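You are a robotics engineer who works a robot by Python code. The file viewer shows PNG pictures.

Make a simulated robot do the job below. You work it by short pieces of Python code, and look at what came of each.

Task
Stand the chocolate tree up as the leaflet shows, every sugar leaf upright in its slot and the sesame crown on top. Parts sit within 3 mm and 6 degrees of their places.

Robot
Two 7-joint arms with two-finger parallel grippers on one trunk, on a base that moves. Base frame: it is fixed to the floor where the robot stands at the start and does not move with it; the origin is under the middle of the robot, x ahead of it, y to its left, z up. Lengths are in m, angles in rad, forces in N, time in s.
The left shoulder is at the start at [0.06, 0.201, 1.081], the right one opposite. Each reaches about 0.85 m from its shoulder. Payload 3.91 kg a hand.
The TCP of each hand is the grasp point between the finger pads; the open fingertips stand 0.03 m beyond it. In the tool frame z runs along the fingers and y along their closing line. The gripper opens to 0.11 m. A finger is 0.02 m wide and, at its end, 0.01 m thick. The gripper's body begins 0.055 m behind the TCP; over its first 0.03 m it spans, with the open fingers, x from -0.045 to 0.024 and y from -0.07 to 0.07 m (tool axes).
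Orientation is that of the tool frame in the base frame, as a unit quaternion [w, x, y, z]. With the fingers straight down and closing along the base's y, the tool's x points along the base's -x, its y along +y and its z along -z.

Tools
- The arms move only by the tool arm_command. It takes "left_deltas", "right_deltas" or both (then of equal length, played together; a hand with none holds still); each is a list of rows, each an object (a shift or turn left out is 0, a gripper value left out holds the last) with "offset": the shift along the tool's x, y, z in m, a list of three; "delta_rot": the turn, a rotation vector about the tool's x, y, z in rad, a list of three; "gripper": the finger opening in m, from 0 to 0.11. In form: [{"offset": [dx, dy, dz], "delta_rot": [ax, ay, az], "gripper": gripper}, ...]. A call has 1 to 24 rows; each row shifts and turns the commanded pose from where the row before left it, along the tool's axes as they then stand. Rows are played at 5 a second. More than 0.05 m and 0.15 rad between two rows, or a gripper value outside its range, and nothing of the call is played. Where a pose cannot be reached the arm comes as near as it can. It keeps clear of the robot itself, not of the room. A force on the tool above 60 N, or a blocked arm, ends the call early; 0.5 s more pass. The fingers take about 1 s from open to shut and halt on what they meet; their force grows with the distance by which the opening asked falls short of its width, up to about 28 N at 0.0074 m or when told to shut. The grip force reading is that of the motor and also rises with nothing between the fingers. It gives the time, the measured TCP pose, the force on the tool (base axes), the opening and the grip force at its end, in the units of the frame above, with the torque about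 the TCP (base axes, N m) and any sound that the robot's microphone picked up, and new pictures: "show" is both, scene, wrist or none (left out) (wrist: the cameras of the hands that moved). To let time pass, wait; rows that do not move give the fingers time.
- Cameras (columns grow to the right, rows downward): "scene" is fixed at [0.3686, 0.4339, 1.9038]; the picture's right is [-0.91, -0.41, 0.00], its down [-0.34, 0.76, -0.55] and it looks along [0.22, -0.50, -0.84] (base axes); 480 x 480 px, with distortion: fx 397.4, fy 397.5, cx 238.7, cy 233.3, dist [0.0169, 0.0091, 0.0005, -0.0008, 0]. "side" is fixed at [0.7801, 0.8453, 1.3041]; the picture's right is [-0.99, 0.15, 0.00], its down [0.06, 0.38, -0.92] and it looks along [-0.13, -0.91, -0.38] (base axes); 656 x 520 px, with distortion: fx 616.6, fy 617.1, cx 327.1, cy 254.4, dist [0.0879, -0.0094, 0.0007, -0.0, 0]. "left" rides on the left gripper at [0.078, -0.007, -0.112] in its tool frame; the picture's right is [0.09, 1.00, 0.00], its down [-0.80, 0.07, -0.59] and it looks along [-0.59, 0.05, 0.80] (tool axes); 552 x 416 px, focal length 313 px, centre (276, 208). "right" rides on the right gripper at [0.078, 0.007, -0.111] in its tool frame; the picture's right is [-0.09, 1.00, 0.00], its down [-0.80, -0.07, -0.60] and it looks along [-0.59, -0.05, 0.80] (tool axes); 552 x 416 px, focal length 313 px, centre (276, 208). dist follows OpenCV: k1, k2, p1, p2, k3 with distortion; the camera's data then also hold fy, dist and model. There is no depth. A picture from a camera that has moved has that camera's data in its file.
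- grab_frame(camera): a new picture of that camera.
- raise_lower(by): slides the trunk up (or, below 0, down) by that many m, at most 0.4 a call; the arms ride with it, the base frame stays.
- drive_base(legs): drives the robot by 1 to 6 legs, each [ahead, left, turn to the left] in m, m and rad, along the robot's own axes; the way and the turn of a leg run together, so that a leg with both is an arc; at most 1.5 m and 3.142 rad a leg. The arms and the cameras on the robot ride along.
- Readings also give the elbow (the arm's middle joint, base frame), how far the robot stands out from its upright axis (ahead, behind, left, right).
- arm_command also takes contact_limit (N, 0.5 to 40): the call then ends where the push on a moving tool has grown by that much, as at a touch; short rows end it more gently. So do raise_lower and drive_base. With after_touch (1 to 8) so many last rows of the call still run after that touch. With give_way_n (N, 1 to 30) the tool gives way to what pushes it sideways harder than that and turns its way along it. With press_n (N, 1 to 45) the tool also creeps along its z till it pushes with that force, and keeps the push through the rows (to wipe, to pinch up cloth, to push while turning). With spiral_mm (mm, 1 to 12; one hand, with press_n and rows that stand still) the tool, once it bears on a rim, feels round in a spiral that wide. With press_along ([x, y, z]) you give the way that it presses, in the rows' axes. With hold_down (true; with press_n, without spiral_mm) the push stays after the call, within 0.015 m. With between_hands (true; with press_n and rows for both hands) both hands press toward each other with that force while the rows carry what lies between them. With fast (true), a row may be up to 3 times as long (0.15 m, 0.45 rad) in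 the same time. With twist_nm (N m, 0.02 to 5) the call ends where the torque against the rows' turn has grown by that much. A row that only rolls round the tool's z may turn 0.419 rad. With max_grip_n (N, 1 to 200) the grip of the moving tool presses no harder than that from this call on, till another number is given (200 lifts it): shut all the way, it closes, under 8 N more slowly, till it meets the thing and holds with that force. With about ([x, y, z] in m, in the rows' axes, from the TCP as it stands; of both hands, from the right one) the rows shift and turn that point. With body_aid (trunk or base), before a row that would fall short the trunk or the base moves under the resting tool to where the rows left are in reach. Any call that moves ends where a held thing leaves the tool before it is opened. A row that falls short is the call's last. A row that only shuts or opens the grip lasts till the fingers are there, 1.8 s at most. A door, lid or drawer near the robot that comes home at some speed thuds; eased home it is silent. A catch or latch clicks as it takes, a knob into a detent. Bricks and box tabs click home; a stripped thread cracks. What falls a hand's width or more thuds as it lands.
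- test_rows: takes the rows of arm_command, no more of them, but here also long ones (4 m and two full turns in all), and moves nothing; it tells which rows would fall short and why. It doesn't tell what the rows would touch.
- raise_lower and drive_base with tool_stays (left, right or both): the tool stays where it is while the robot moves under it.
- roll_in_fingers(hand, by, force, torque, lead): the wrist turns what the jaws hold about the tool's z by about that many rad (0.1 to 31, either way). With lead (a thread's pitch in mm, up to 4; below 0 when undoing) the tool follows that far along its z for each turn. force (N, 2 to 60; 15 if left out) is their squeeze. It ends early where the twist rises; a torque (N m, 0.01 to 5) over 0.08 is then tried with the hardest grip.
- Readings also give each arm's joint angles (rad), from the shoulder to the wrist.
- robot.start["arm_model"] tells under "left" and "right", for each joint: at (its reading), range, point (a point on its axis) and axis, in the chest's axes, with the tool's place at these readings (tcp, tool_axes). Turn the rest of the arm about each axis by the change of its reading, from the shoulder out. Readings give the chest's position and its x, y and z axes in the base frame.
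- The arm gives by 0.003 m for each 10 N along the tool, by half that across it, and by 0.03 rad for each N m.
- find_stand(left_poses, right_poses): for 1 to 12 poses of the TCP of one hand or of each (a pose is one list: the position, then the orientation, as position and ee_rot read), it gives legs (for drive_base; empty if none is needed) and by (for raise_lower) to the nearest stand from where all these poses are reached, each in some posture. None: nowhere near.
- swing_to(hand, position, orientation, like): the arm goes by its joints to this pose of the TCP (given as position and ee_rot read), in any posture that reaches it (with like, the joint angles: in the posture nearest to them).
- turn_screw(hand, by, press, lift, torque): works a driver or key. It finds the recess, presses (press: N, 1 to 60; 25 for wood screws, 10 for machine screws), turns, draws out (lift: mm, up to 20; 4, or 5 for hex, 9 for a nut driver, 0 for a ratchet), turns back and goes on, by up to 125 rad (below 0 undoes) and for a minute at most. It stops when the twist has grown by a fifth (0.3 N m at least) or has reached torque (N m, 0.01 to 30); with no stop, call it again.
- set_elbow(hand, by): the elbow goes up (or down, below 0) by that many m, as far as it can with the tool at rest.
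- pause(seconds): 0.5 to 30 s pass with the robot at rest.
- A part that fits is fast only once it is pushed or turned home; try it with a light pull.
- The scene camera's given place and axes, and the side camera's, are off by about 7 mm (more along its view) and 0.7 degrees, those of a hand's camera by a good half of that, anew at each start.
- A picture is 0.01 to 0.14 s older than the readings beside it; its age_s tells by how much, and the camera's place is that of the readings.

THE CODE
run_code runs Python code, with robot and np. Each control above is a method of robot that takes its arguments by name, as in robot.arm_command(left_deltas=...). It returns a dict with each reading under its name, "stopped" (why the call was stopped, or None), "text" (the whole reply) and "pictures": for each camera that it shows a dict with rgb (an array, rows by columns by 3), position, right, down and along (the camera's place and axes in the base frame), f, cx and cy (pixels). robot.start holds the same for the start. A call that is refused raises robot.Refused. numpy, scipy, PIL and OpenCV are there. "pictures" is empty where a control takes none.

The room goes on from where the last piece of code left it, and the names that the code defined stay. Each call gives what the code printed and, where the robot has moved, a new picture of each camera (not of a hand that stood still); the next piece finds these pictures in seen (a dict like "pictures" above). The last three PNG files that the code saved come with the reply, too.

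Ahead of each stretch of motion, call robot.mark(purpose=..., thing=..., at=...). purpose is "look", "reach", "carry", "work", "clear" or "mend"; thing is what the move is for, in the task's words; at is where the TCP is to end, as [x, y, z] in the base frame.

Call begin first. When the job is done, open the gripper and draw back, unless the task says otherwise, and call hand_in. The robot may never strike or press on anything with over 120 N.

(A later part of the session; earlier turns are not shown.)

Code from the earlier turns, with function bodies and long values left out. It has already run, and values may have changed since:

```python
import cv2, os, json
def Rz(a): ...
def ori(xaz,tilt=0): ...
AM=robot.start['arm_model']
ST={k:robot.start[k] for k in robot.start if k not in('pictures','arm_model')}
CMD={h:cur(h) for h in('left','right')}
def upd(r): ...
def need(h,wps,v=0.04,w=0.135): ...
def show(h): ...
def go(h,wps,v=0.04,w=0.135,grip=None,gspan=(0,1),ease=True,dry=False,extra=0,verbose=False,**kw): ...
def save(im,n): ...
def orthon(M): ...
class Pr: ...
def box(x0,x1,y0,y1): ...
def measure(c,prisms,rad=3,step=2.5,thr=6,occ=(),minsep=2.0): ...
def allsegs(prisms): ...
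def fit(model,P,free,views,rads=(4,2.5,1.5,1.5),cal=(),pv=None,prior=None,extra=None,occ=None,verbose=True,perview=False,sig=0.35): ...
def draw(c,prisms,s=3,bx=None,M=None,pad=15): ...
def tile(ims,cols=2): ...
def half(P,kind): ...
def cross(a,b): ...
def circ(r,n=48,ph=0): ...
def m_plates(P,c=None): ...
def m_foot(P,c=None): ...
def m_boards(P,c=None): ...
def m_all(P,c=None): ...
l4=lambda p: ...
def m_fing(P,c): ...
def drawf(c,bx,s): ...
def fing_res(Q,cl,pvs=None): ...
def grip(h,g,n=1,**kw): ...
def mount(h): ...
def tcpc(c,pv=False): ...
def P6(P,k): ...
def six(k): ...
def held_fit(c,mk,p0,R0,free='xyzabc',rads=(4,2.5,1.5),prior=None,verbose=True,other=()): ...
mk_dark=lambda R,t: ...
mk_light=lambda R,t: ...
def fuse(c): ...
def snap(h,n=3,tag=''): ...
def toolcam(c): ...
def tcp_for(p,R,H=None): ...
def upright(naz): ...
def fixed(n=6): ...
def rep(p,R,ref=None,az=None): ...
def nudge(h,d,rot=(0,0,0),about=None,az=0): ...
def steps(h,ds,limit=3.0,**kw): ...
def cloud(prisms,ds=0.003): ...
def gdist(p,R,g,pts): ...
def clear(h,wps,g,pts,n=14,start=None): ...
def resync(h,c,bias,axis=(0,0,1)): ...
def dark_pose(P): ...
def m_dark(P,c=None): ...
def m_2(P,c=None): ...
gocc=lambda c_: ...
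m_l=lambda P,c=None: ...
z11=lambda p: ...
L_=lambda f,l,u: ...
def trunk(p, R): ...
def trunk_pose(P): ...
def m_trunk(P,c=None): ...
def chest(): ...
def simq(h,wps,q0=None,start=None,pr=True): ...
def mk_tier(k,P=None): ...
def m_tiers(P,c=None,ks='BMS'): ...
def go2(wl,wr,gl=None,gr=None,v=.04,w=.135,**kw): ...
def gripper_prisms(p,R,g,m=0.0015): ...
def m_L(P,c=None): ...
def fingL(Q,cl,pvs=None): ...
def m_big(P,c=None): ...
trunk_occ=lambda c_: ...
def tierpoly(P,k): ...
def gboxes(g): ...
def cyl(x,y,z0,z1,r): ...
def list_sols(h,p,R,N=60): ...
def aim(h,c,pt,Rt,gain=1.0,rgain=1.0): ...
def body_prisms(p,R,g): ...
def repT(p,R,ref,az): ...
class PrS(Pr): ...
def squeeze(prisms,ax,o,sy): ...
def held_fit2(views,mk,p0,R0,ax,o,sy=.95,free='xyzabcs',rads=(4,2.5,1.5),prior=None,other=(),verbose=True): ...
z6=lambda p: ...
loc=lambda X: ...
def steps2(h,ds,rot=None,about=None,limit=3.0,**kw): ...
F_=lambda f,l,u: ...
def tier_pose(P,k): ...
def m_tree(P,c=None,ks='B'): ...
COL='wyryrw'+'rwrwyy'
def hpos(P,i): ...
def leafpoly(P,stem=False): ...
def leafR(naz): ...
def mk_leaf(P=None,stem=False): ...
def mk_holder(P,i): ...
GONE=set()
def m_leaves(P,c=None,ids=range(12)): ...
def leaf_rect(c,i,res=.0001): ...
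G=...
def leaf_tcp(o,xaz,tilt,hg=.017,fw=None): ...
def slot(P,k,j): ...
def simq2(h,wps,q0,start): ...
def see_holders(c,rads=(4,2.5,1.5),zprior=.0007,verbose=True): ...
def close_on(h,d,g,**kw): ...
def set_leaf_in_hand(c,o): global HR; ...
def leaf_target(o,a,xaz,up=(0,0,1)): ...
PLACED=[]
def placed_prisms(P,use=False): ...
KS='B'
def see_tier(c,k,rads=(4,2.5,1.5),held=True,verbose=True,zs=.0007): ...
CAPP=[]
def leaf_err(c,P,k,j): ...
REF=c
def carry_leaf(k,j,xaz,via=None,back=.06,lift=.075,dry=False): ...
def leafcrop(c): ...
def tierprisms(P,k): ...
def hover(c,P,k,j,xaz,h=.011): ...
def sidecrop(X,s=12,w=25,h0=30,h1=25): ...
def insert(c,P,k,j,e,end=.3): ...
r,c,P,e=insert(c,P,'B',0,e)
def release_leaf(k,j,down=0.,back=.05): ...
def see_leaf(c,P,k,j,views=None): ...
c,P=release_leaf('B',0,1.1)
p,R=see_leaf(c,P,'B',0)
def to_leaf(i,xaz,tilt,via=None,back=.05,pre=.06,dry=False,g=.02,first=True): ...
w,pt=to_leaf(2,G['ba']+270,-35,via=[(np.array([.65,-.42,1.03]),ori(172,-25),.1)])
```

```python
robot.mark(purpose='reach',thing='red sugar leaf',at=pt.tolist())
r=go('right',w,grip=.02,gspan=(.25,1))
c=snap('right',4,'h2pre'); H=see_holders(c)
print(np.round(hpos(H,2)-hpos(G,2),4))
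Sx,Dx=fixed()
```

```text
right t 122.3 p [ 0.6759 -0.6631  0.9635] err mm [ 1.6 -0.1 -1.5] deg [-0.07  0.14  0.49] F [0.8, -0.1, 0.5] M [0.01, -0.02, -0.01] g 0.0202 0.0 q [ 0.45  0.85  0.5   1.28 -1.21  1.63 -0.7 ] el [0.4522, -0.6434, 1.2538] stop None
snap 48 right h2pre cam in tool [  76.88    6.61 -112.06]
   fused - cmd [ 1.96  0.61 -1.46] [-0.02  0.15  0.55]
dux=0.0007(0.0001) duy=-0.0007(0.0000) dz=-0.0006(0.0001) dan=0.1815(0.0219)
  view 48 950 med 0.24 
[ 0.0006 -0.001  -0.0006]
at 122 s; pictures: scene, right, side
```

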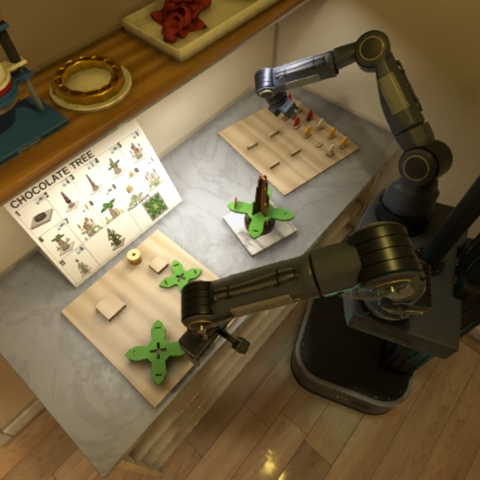

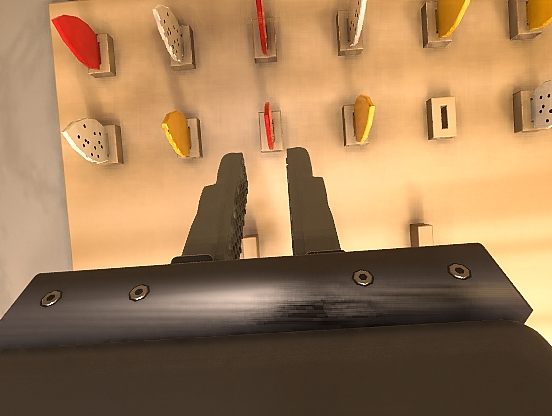

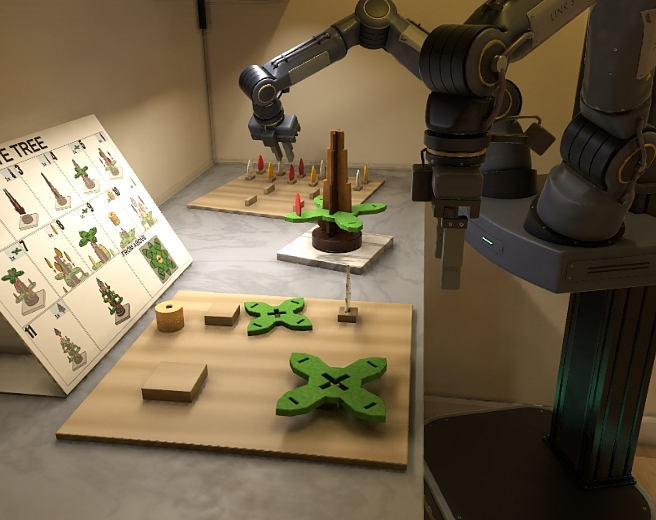

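```python
def approach(i,H,c,xaz_off,tilt):
    go('right',[aim('right',c,*leaf_tcp(hpos(H,i),H['ba']+xaz_off,tilt))],v=.025)
    c=snap('right',4,f'h{i}at'); H=see_holders(c,rads=(3,2,1.5))
    t=c['R'].T@(hpos(H,i)+[0,0,.017]-c['tcp']); print('leaf mid in tool mm',np.round(t*1e3,2))
    return c,H,t
c,H,t=approach(2,H,c,270,-35)
save(draw(c,m_leaves(H),3,bx=(150,60,400,260)),'a.png')
```

```text
right t 124.2 p [ 0.6578 -0.6956  0.9185] err mm [ 1.3 -0.8  1.8] deg [ 0.07 -0.16  0.09] F [0.4, -0.8, 0.3] M [0.02, 0.0, 0.02] g 0.0202 0.1 q [ 0.56  0.88  0.49  1.36 -1.26  1.51 -0.66] el [0.4506, -0.6649, 1.2399] stop None
snap 49 right h2at cam in tool [  77.26    8.37 -111.72]
   fused - cmd [0.7  0.13 1.78] [ 0.12 -0.12  0.09]
dux=0.0011(0.0000) duy=-0.0005(0.0000) dz=0.0005(0.0000) dan=-0.0243(0.0153)
  view 49 1129 med 0.26 
leaf mid in tool mm [-5.29 -0.97 28.84]
at 124 s; pictures: scene, right, side, a.png
```

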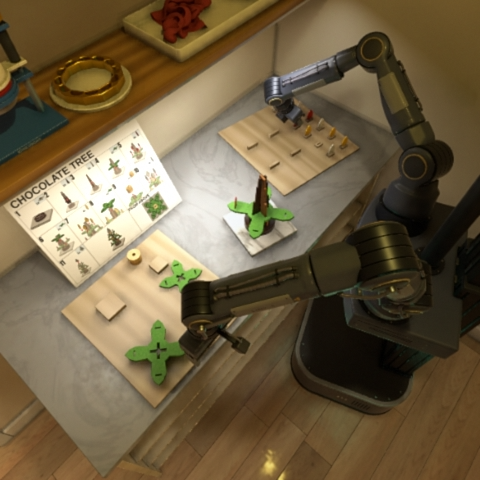

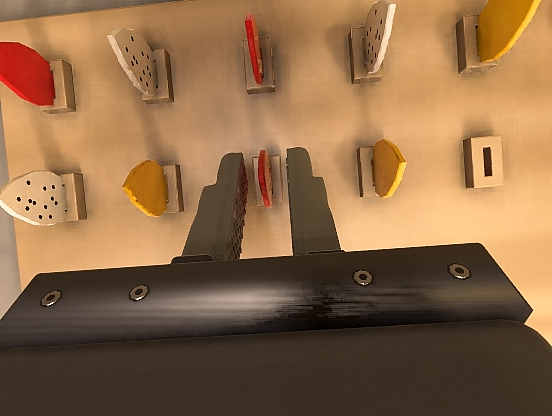

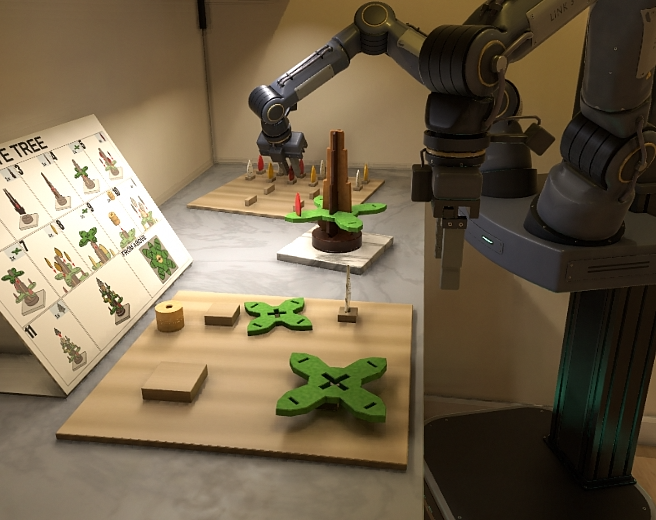

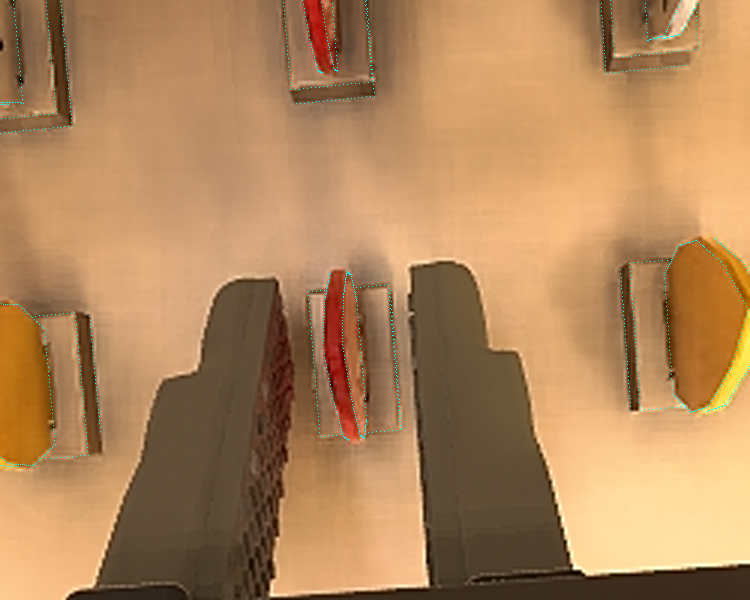

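```python
def take(i,c,H,t,tilt):
    global REF
    want=np.array([-.004*np.cos(np.radians(tilt)),0,.03+.004*np.sin(np.radians(tilt))]) if tilt else np.array([0,0,.03])
    close_on('right',t-want,.001,max_grip_n=10)
    c=snap('right',4,f'h{i}g'); H=see_holders(c,rads=(3,2,1.5))
    print('leaf mid in tool mm',np.round(c['R'].T@(hpos(H,i)+[0,0,.017]-c['tcp'])*1e3,2))
    set_leaf_in_hand(c,hpos(H,i)); REF=c; GONE.add(i); return c,H
c,H=take(2,c,H,t,-35)
via=[(np.array([.57,-.46,1.02]),ori(172,-25),.1)]
carry_leaf('B',2,101.7,via,dry=True)
save(leafcrop(c),'a.png')
```

```text
right t 125.6 p [ 0.6573 -0.6933  0.9162] err mm [-0.6  1.1  1.6] deg [-0.03  0.07  0.21] F [0.3, 0.4, 0.3] M [0.01, -0.01, 0.01] g 0.0024 15.3 q [ 0.55  0.89  0.48  1.35 -1.26  1.52 -0.67] el [0.4515, -0.6679, 1.2392] stop None
mean F [-0.03, -0.17, 0.24]
snap 50 right h2g cam in tool [  76.53    6.21 -110.5 ]
   fused - cmd [-0.31  1.42  0.85] [0.   0.16 0.17]
dux=-0.0001(0.0000) duy=-0.0011(0.0000) dz=-0.0003(0.0000) dan=0.0585(0.0158)
  view 50 1043 med 0.25 
leaf mid in tool mm [-2.4  -0.53 28.28]
held [-12.14   0.05  42.2 ]
clear mm [ 10  51  60  74  99 127 140 128 108  95  84  72  61  49] worst box 7
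end [0.14 0.58 0.5  1.96 0.01 0.67 1.73] margin 0.27 elbow t -0.51..-0.44 z 1.24 err 0.0002 22
leaf clearance 0.0071
22 rows
every row is in reach
at 126 s; pictures: scene, right, side, a.png
```

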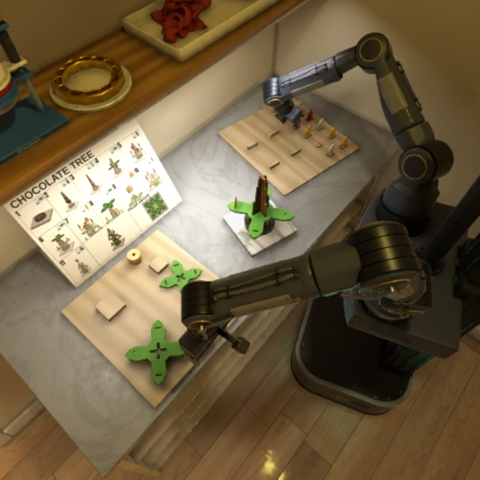

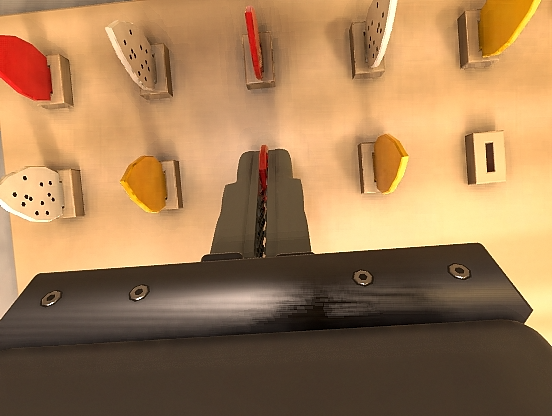

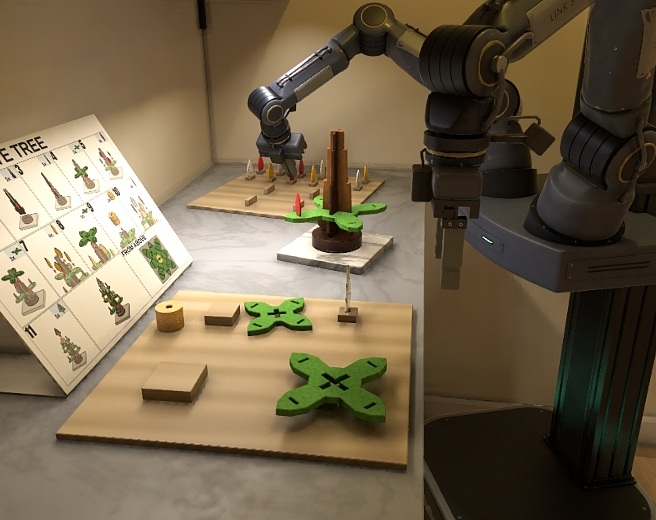

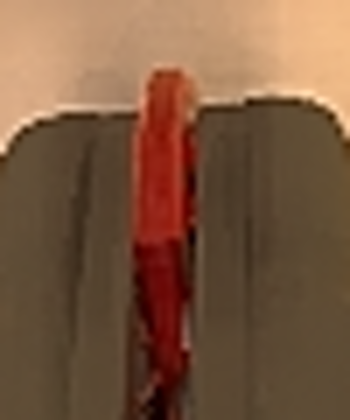

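```python
c=carry_leaf('B',2,101.7,via); P=see_tier(c,'B')
save(tile([leafcrop(REF),leafcrop(c)]),'a.png')
save(draw(c,mk_tier('B')(*tier_pose(P,'B')[::-1]),800),'b.png')
```

```text
clear mm [ 10  51  60  74  99 127 140 128 108  95  84  72  61  49] worst box 7
end [0.14 0.58 0.5  1.96 0.01 0.67 1.73] margin 0.27 elbow t -0.51..-0.44 z 1.24 err 0.0002 22
leaf clearance 0.0071
right t 130.6 p [ 0.5426 -0.3028  1.0454] err mm [-1.4 -0.9  2.6] deg [0.35 0.06 0.16] F [0.4, 1.1, 0.1] M [0.0, 0.0, -0.04] g 0.0024 15.8 q [0.21 0.44 0.54 1.91 0.07 0.87 1.68] el [0.3624, -0.603, 1.3642] stop None
snap 51 right B2a cam in tool [  78.67    9.25 -110.08]
   fused - cmd [-0.28 -0.19  2.32] [0.33 0.05 0.16]
tBx=-0.0006(0.0001) tBy=-0.0004(0.0001) tBz=0.9405(0.0002) tBa=0.1424(0.1560) tBb=-0.0223(0.1749) tBc=-0.1141(0.0592)
  view 51 296 med 0.21
at 131 s; pictures: scene, right, side, a.png, b.png
```

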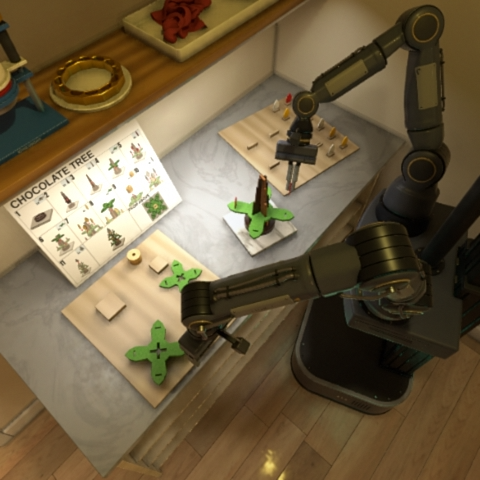

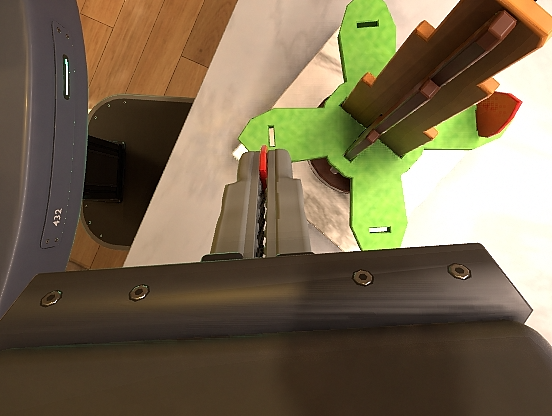

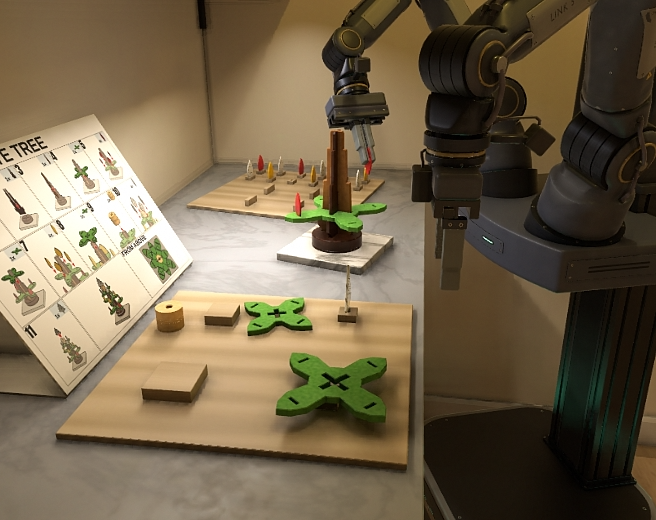

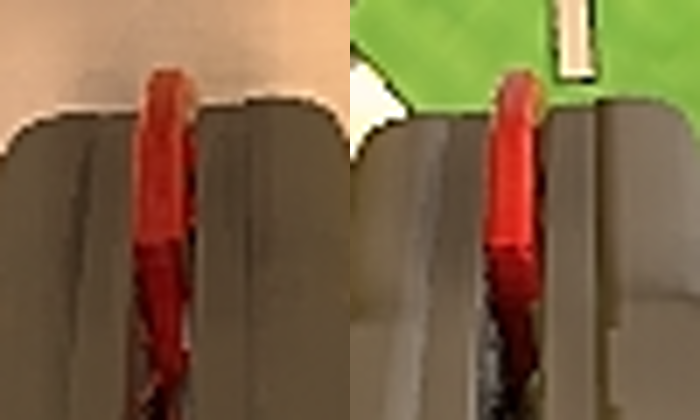

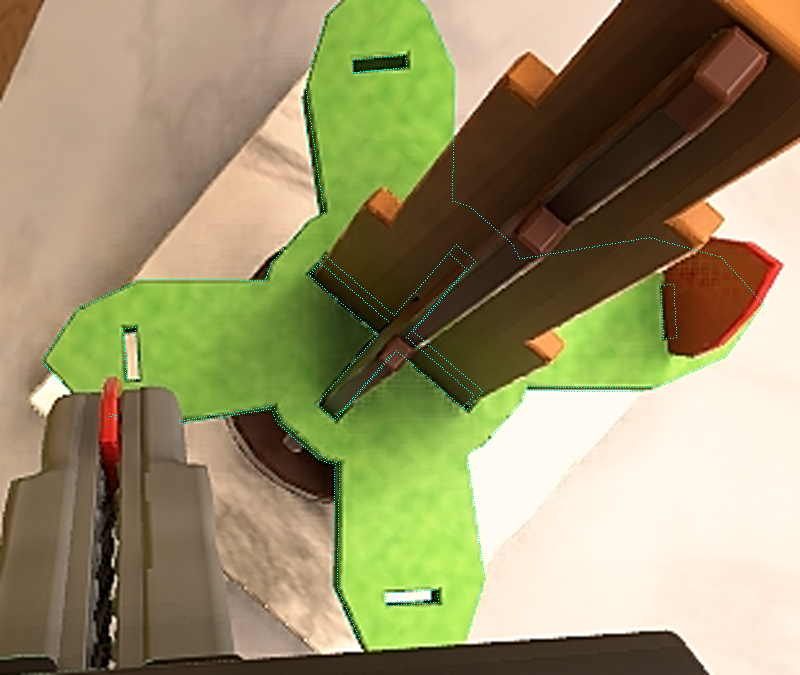

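```python
c,P,e=hover(c,P,'B',2,101.7)
Sx,Dx=fixed(); o,a=slot(P,'B',2)
save(sidecrop(o),'a.png')
```

```text
right t 132.0 p [ 0.5345 -0.2656  0.9919] err mm [-2.   1.7  0.9] deg [-0.03  0.27  0.44] F [-0.2, -0.5, 0.0] M [0.02, -0.02, 0.0] g 0.0024 15.6 q [0.11 0.57 0.48 1.96 0.02 0.67 1.74] el [0.4042, -0.5815, 1.3462] stop None
snap 52 right B2h cam in tool [  77.93    6.88 -112.72]
   fused - cmd [-1.55  1.43  1.43] [0.04 0.13 0.33]
tBx=-0.0012(0.0001) tBy=0.0004(0.0001) tBz=0.9391(0.0003) tBa=0.0627(0.1748) tBb=0.1098(0.1935) tBc=-0.0720(0.0719)
  view 52 245 med 0.24 
leaf - slot: radial,tangential,up mm [ 1.18 -0.77 11.2 ] yaw 0.13 lean [-0.13 -0.27]
at 132 s; pictures: scene, right, side, a.png
```

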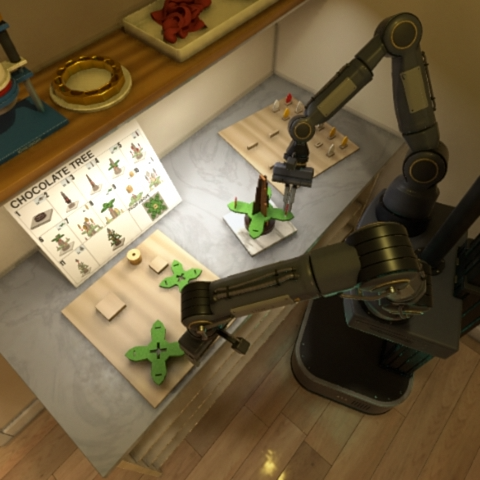

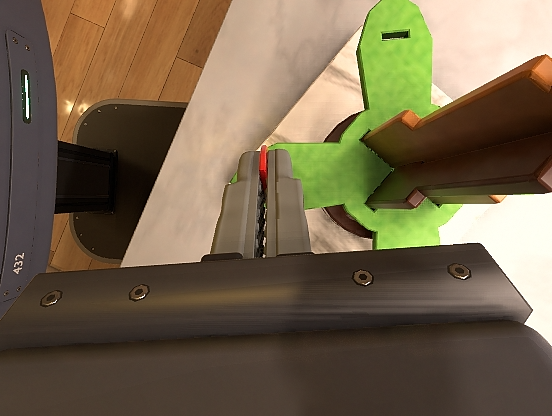

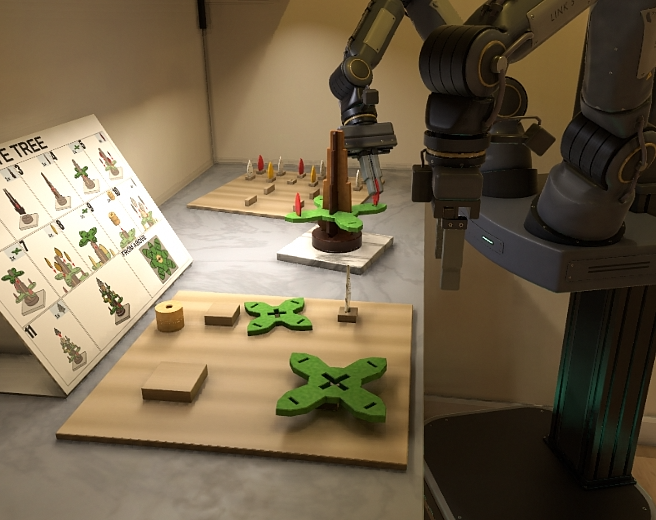

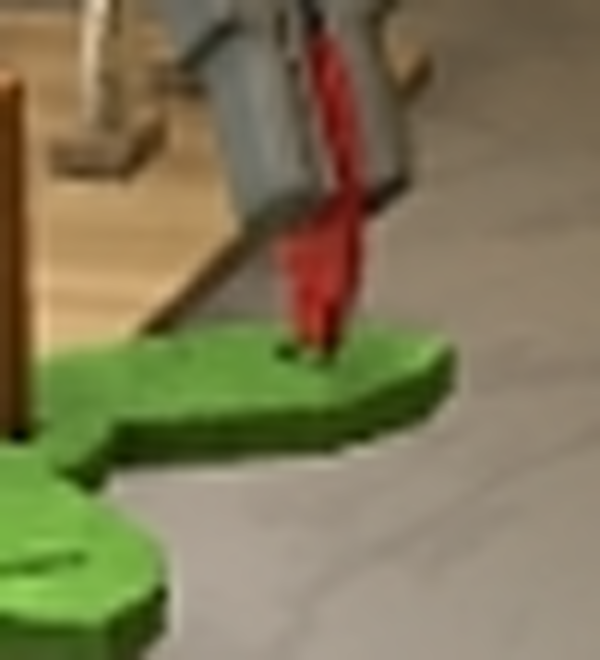

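```python
r,c,P,e=insert(c,P,'B',2,e)
Sx,Dx=fixed(); o,a=slot(P,'B',2)
save(tile([sidecrop(o,8),leafcrop(REF),leafcrop(c)],3),'a.png')
```

```text
right t 134.5 p [ 0.5372 -0.2657  0.9822] err mm [-0.6  2.1  2.1] deg [0.08 0.22 0.35] F [-0.7, 0.5, 1.2] M [0.0, 0.06, 0.0] g 0.0024 15.7 q [0.11 0.6  0.47 1.96 0.01 0.64 1.72] el [0.4122, -0.5831, 1.3403] stop None
snap 53 right B2i cam in tool [  76.57    7.32 -110.61]
   fused - cmd [-0.21  1.87  1.4 ] [0.13 0.19 0.35]
tBx=-0.0004(0.0001) tBy=0.0006(0.0001) tBz=0.9398(0.0002) tBa=0.1900(0.1610) tBb=0.1211(0.1840) tBc=-0.1528(0.0636)
  view 53 254 med 0.22 
leaf - slot: radial,tangential,up mm [-0.63 -0.48 -0.27] yaw 0.23 lean [-0.17 -0.17]
at 135 s; pictures: scene, right, side, a.png
```

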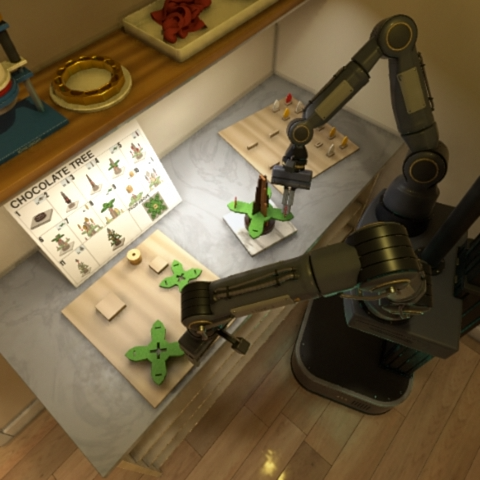

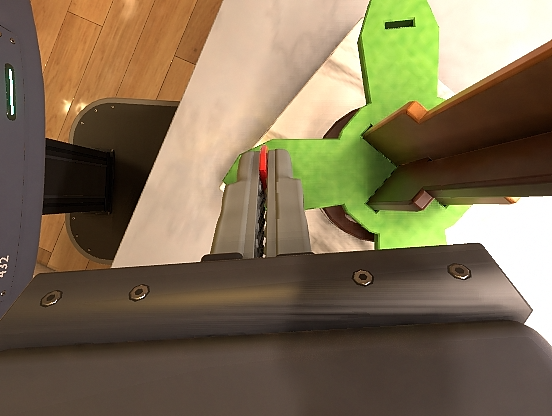

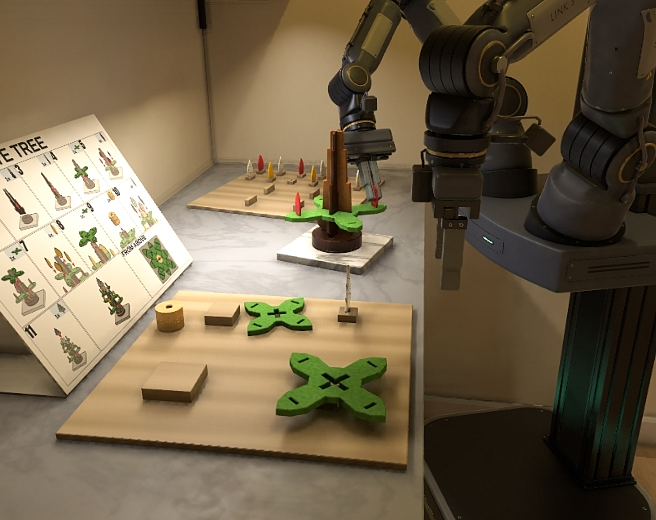

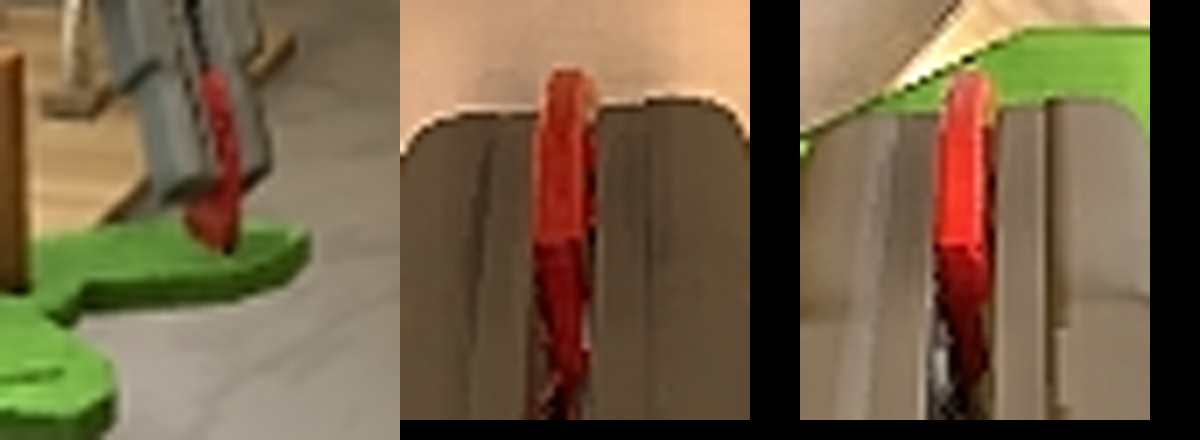

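```python
robot.mark(purpose='clear',thing='red sugar leaf',at=(CMD['right'][0]-.05*CMD['right'][1][:,2]).tolist())
c,P=release_leaf('B',2,0); see_leaf(c,P,'B',2)
w,pt=to_leaf(8,G['ba']+270,-35,via=[(np.array([.57,-.46,1.03]),ori(172,-25),.1)])
print(np.round(AM['right']['range'],2))
# test of the later carry
q0,_=simq2('right',w+[leaf_tcp(hpos(G,8),G['ba']+270,-35)],ST['right_joint angles'],CMD['right'])
for i,j in((8,1),(8,3),(6,1),(6,3)):
    st=leaf_tcp(hpos(G,i),G['ba']+270,-35); o,a=slot(G,'B',j); pl=leaf_target(o+[0,0,.011],a,11.7)
    via=[(np.array([.55,-.56,1.03]),ori(305,-25),.1)]+([(np.array([.46,-.30,1.06]),ori(360,-33),.1),(np.array([.48,-.18,1.06]),ori(371.7,-35),.05)] if j==1 else [])
    ww=[(st[0]+[0,0,.075],st[1],.055)]+via+[(pl[0]-.06*pl[1][:,2],pl[1]),pl]
    print(i,j,simq2('right',ww,q0,st)[1])
```

```text
right t 135.2 p [ 0.5381 -0.2667  0.9822] err mm [0.3 1.1 2.1] deg [0.08 0.22 0.35] F [-0.3, 0.1, -0.7] M [0.0, -0.03, 0.0] g 0.0142 0.0 q [0.11 0.6  0.47 1.96 0.01 0.64 1.72] el [0.4112, -0.5808, 1.3408] stop None
snap 54 right B2o cam in tool [  78.77    7.58 -110.67]
   fused - cmd [0.61 1.67 2.05] [0.08 0.2  0.33]
tBx=-0.0006(0.0001) tBy=0.0013(0.0001) tBz=0.9409(0.0002) tBa=0.0312(0.1568) tBb=0.0856(0.1810) tBc=0.1705(0.0602)
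  view 54 265 med 0.25 
hx=-0.0001(0.0004) hz=-0.0003(0.0001) ha=-0.3444(0.2225) hc=0.0751(0.8918)
  view 54 52 med 0.24 
leaf lean radial,tangential deg [-0.34 -0.08] offset [-0.3  -0.07  0.  ]
clear mm [  7  32  50  69  78  90 107 128 130 110  71  48  30  31] worst box 10
end [ 0.68  0.82  0.47  1.41 -1.29  1.43 -0.75] margin 0.30 elbow t -0.54..-0.44 z 1.25 err 0.0000 21 [ 0.68  0.82  0.47  1.41 -1.29  1.43 -0.75]
[[-2.25  2.25]
 [-1.47  2.06]
 [-2.57  2.57]
 [ 0.03  2.65]
 [-2.86  2.86]
 [-2.01  2.01]
 [-3.    3.  ]]
8 1 end [-0.2   0.95  0.84  1.88 -1.66  1.17 -1.42] margin 0.31 elbow t -0.54..-0.31 z 1.25 err 0.0003
8 3 end [ 0.28  0.69  0.92  2.12 -1.69  0.93 -1.61] margin 0.43 elbow t -0.54..-0.46 z 1.25 err 0.0003
6 1 end [-0.2   0.95  0.84  1.88 -1.66  1.16 -1.42] margin 0.31 elbow t -0.53..-0.31 z 1.16 err 0.0002
6 3 end [ 0.27  0.69  0.91  2.12 -1.69  0.92 -1.61] margin 0.39 elbow t -0.53..-0.46 z 1.16 err 0.0001
at 135 s; pictures: scene, right, side
```

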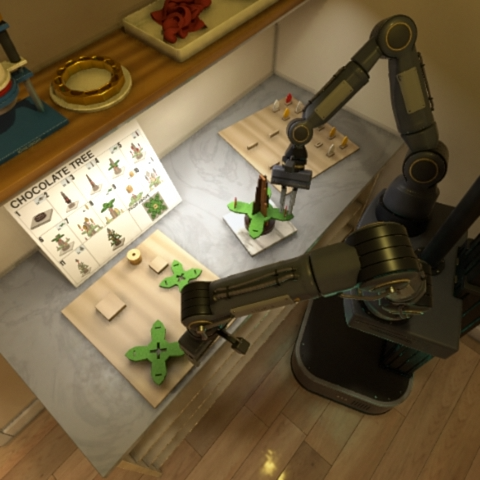

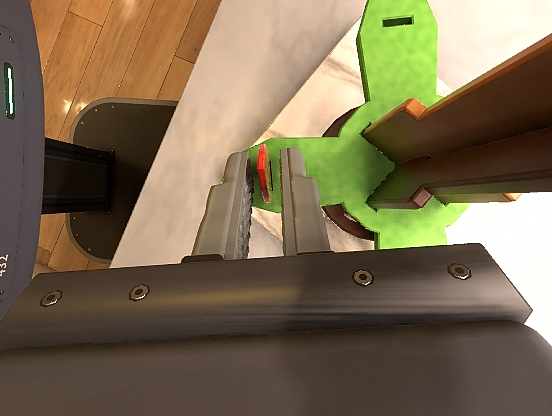

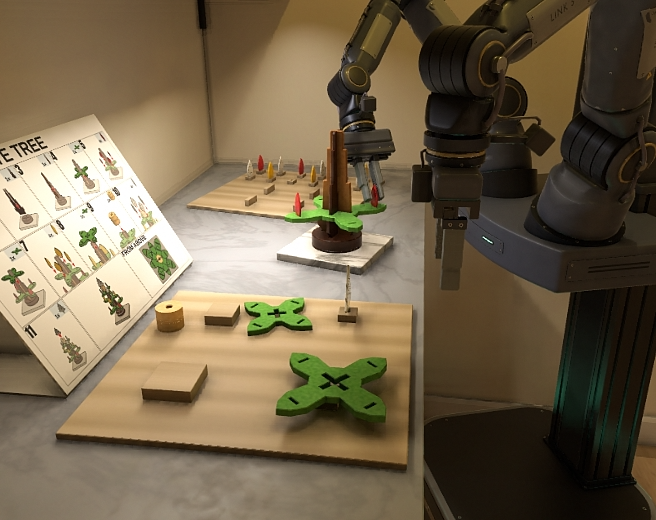

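```python
robot.mark(purpose='reach',thing='red sugar leaf',at=pt.tolist())
r=go('right',w,grip=.02,gspan=(.25,1))
c=snap('right',4,'h8pre'); H=see_holders(c)
print(np.round(hpos(H,8)-hpos(G,8),4))
clear('right',[aim('right',c,*leaf_tcp(hpos(H,8),H['ba']+270,-35))],.02,cloud(m_leaves(G)),n=6)
```

```text
right t 140.5 p [ 0.6433 -0.7194  0.9663] err mm [-0.1  0.7  1.3] deg [0.23 0.06 0.46] F [0.1, -0.5, -0.1] M [-0.01, 0.0, 0.02] g 0.0202 0.0 q [ 0.6   0.76  0.51  1.38 -1.23  1.54 -0.77] el [0.4231, -0.674, 1.2676] stop None
snap 55 right h8pre cam in tool [  77.06    5.23 -111.44]
   fused - cmd [0.8  0.87 1.14] [0.28 0.04 0.45]
dux=0.0012(0.0001) duy=-0.0000(0.0001) dz=0.0008(0.0001) dan=0.0462(0.0221)
  view 55 737 med 0.25 
[ 0.0011 -0.0006  0.0008]
clear mm [30 19 11  8  8  8] worst box 7
at 141 s; pictures: scene, right, side
```

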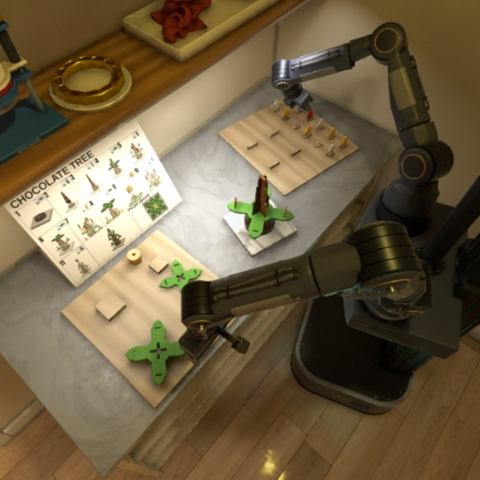

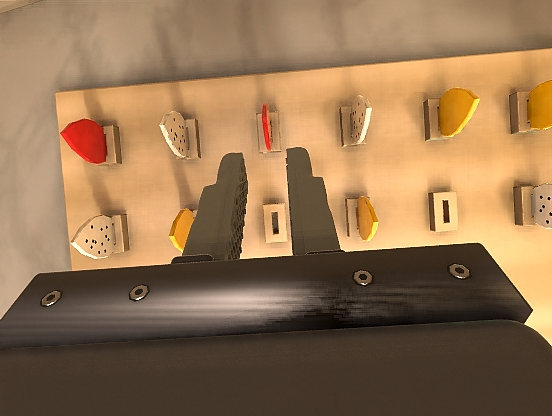

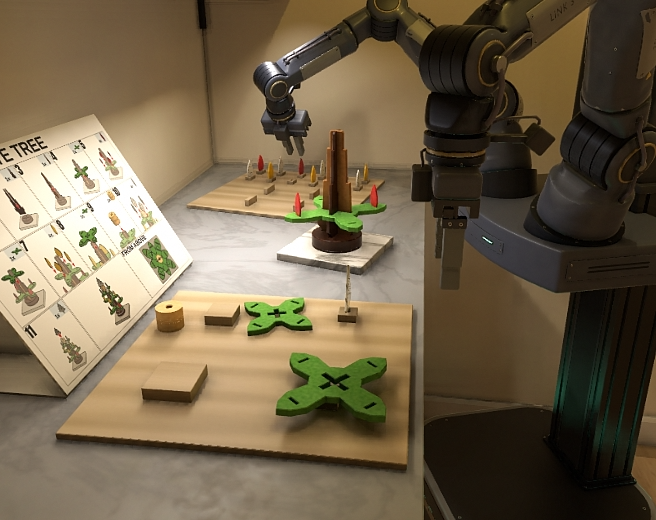

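```python
def others(i):
    GONE.add(i); pts=cloud(m_leaves(G)); GONE.discard(i); return pts
pt,Rt=leaf_tcp(hpos(G,8),G['ba']+270,-35); d=gdist(pt,Rt,.02,others(8)); print(np.round(np.array(d)*1e3))
assert min(d)>.005
c,H,t=approach(8,H,c,270,-35)
assert abs(t[1])<.003 and abs(t[0]+.0033)<.004 and abs(t[2]-.0277)<.004
c,H=take(8,c,H,t,-35)
via=[(np.array([.55,-.56,1.03]),ori(305,-25),.1),(np.array([.47,-.32,1.06]),ori(360,-33),.1),(np.array([.49,-.18,1.06]),ori(371.7,-35),.05)]
carry_leaf('B',1,11.7,via,dry=True)
save(leafcrop(c),'a.png')
```

```text
[ 29.  49. 130.  78. 140. 119.  30.  12.  28.  33.  12.  28.  33.]
right t 141.9 p [ 0.6283 -0.7514  0.9146] err mm [ 0.9  0.5 -0.8] deg [0.23 0.11 0.37] F [0.6, -0.5, 0.8] M [0.02, 0.0, 0.02] g 0.0202 0.0 q [ 0.68  0.82  0.48  1.4  -1.3   1.44 -0.74] el [0.4254, -0.692, 1.2479] stop None
snap 56 right h8at cam in tool [  77.93    5.87 -112.43]
   fused - cmd [ 1.45  0.49 -0.39] [0.19 0.12 0.31]
dux=-0.0000(0.0001) duy=-0.0007(0.0000) dz=0.0000(0.0001) dan=0.0830(0.0267)
  view 56 510 med 0.27 
leaf mid in tool mm [-2.38  1.83 27.43]
right t 143.2 p [ 0.6268 -0.7503  0.9157] err mm [ 1.3  1.2 -0.5] deg [0.17 0.2  0.36] F [0.3, 1.0, 2.3] M [-0.04, 0.0, 0.0] g 0.0021 17.1 q [ 0.68  0.81  0.48  1.41 -1.29  1.44 -0.74] el [0.422, -0.6902, 1.2498] stop None
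mean F [0.08, -0.15, 0.1]
snap 57 right h8g cam in tool [  78.02    6.71 -111.5 ]
   fused - cmd [ 1.27  1.16 -0.38] [0.14 0.24 0.37]
dux=0.0001(0.0001) duy=-0.0014(0.0000) dz=0.0000(0.0001) dan=0.1215(0.0265)
  view 57 447 med 0.29 
leaf mid in tool mm [-2.32 -0.74 28.39]
held [-12.13   0.05  42.28]
clear mm [ 12  53  59  59  73  97 106 130 142 119  79  63  61  49] worst box 7
end [-0.2   0.95  0.84  1.89 -1.66  1.16 -1.41] margin 0.30 elbow t -0.54..-0.31 z 1.25 err 0.0003 24
leaf clearance 0.0086
24 rows
every row is in reach
at 143 s; pictures: scene, right, side, a.png
```

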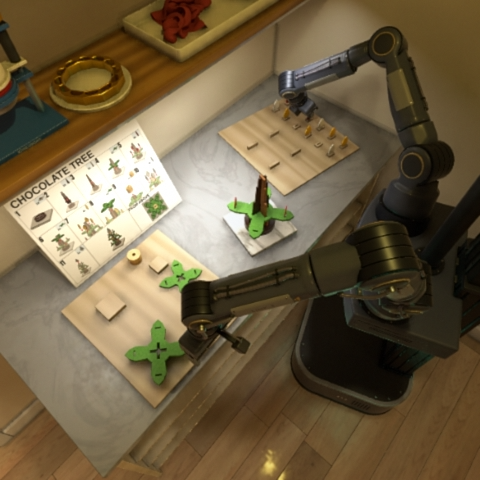

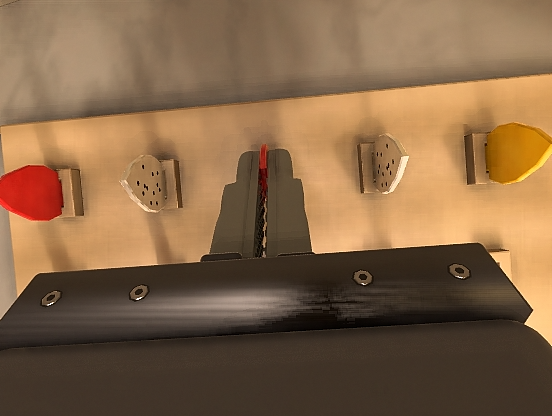

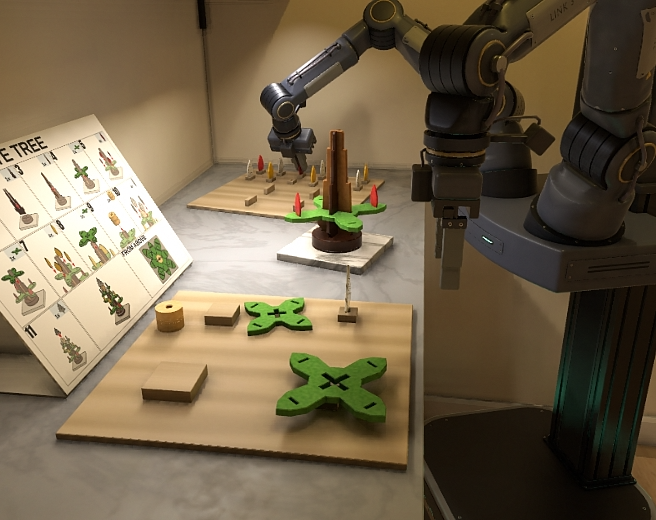

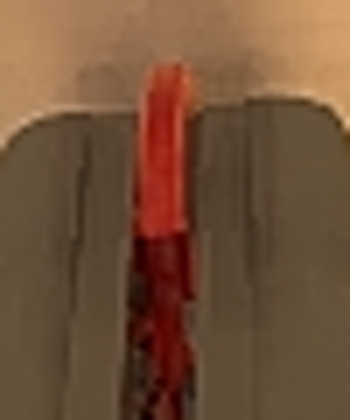

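```python
c=carry_leaf('B',1,11.7,via); P=see_tier(c,'B')
save(tile([leafcrop(REF),leafcrop(c)]),'a.png')
save(draw(c,mk_tier('B')(*tier_pose(P,'B')[::-1]),800),'b.png')
```

```text
clear mm [ 12  53  59  59  73  97 106 130 142 119  79  63  61  49] worst box 7
end [-0.2   0.95  0.84  1.89 -1.66  1.16 -1.41] margin 0.30 elbow t -0.54..-0.31 z 1.25 err 0.0003 24
leaf clearance 0.0086
right t 149.1 p [ 0.5415 -0.174   1.0427] err mm [-3.3 -0.1 -0.2] deg [-0.08 -0.01  0.44] F [0.0, 0.7, 0.3] M [-0.01, 0.0, -0.03] g 0.0018 15.7 q [-0.22  0.83  0.94  1.94 -1.52  1.23 -1.43] el [0.4592, -0.4895, 1.3204] stop None
snap 58 right B1a cam in tool [  79.48    6.57 -109.86]
   fused - cmd [-2.53  0.27 -0.3 ] [-0.04  0.05  0.36]
tBx=0.0003(0.0001) tBy=0.0010(0.0001) tBz=0.9409(0.0002) tBa=-0.0099(0.1840) tBb=-0.0243(0.1401) tBc=0.2359(0.0572)
  view 58 293 med 0.17
at 149 s; pictures: scene, right, side, a.png, b.png
```

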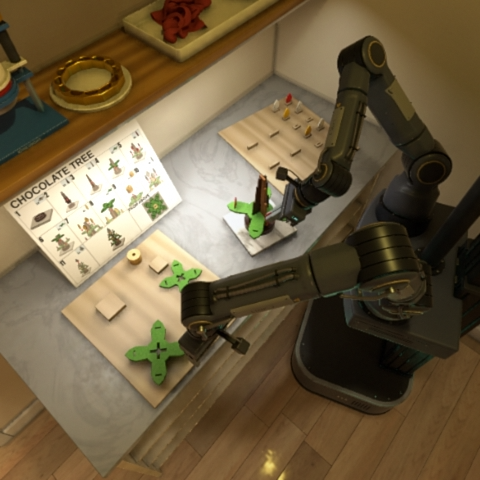

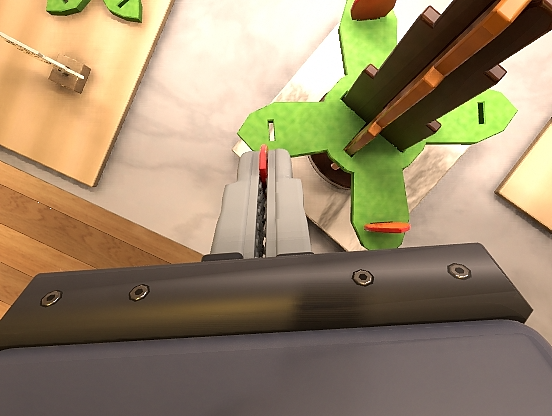

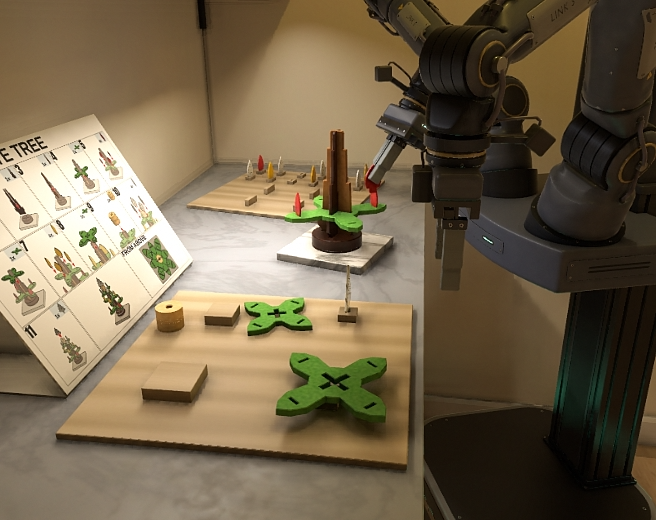

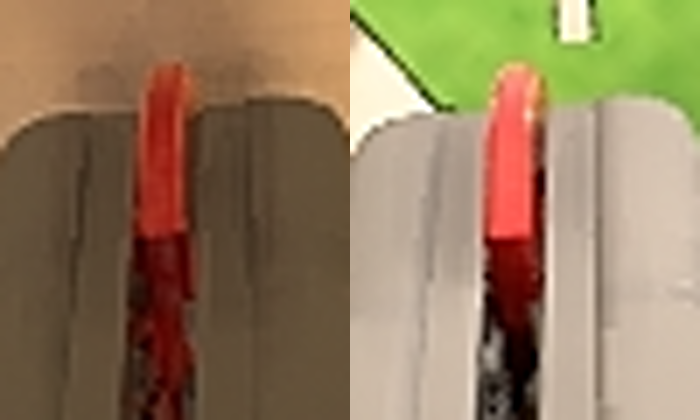

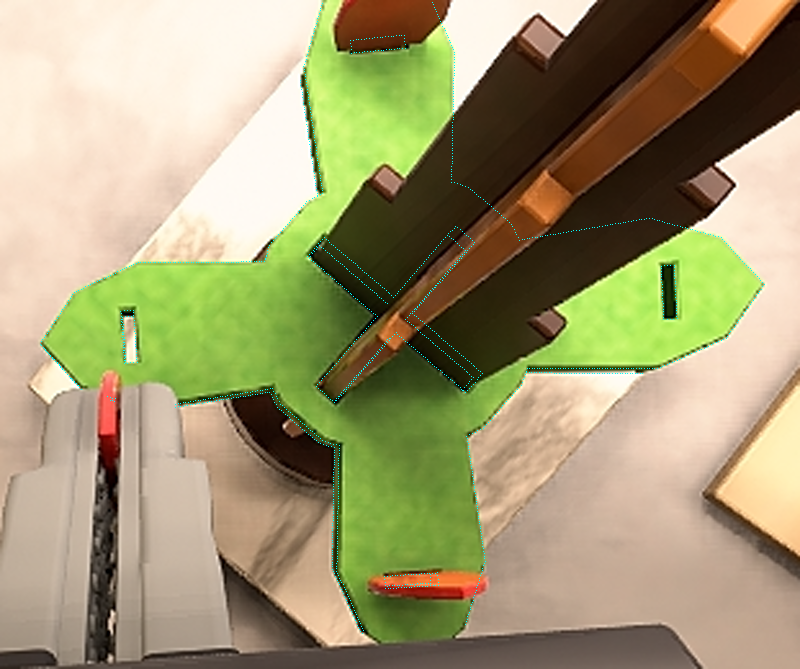

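```python
def hover_insert(c,P,k,j,xaz):
    global Sx,Dx
    o,a=slot(P,k,j)
    clear('right',[aim('right',c,*leaf_target(o,a,xaz))],.014,cloud(m_tree(G,ks=KS)+placed_prisms(G)+CAPP),n=5)
    c,P,e=hover(c,P,k,j,xaz); Sx,Dx=fixed(); im1=sidecrop(o,8)
    if abs(e[0])>2.5 or abs(e[1])>2.5 or e[2]<8.5: save(im1,'a.png'); print('NOT INSERTED'); return c,P,e
    r,c,P,e=insert(c,P,k,j,e); Sx,Dx=fixed()
    save(tile([im1,sidecrop(o,8),leafcrop(REF),leafcrop(c)],4),'a.png'); return c,P,e
c,P,e=hover_insert(c,P,'B',1,11.7)
```

```text
clear mm [41 35 25 15  7] worst box 0
right t 150.5 p [ 0.5805 -0.1653  0.9953] err mm [-1.7  0.8  1.1] deg [-0.19  0.03  0.63] F [0.1, -1.0, 0.7] M [0.02, -0.02, 0.0] g 0.0018 15.7 q [-0.2   0.95  0.85  1.87 -1.66  1.17 -1.43] el [0.4878, -0.4789, 1.2891] stop None
snap 59 right B1h cam in tool [  79.55    6.36 -110.54]
   fused - cmd [-0.95  1.29  1.21] [-0.13  0.04  0.64]
tBx=0.0009(0.0001) tBy=0.0012(0.0001) tBz=0.9408(0.0003) tBa=0.1033(0.2117) tBb=-0.0628(0.1939) tBc=0.1874(0.0762)
  view 59 217 med 0.2 
leaf - slot: radial,tangential,up mm [ 0.94 -1.12 12.61] yaw 0.33 lean [ 0.09 -0.01]
right t 152.8 p [ 0.5783 -0.1659  0.9817] err mm [-3.   1.3 -0.2] deg [-0.17  0.14  0.52] F [-0.9, -0.2, -0.2] M [-0.02, 0.01, 0.01] g 0.0018 16.0 q [-0.21  0.97  0.83  1.89 -1.69  1.16 -1.4 ] el [0.4902, -0.475, 1.2839] stop None
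snap 60 right B1i cam in tool [  79.02    6.77 -110.92]
   fused - cmd [-2.58  1.53 -0.07] [-0.12  0.17  0.65]
tBx=-0.0004(0.0001) tBy=0.0005(0.0001) tBz=0.9399(0.0002) tBa=-0.0812(0.1903) tBb=0.1240(0.1652) tBc=0.2094(0.0678)
  view 60 253 med 0.23 
leaf - slot: radial,tangential,up mm [ 0.14  0.21 -0.15] yaw 0.32 lean [ 0.06 -0.13]
at 153 s; pictures: scene, right, side, a.png
```

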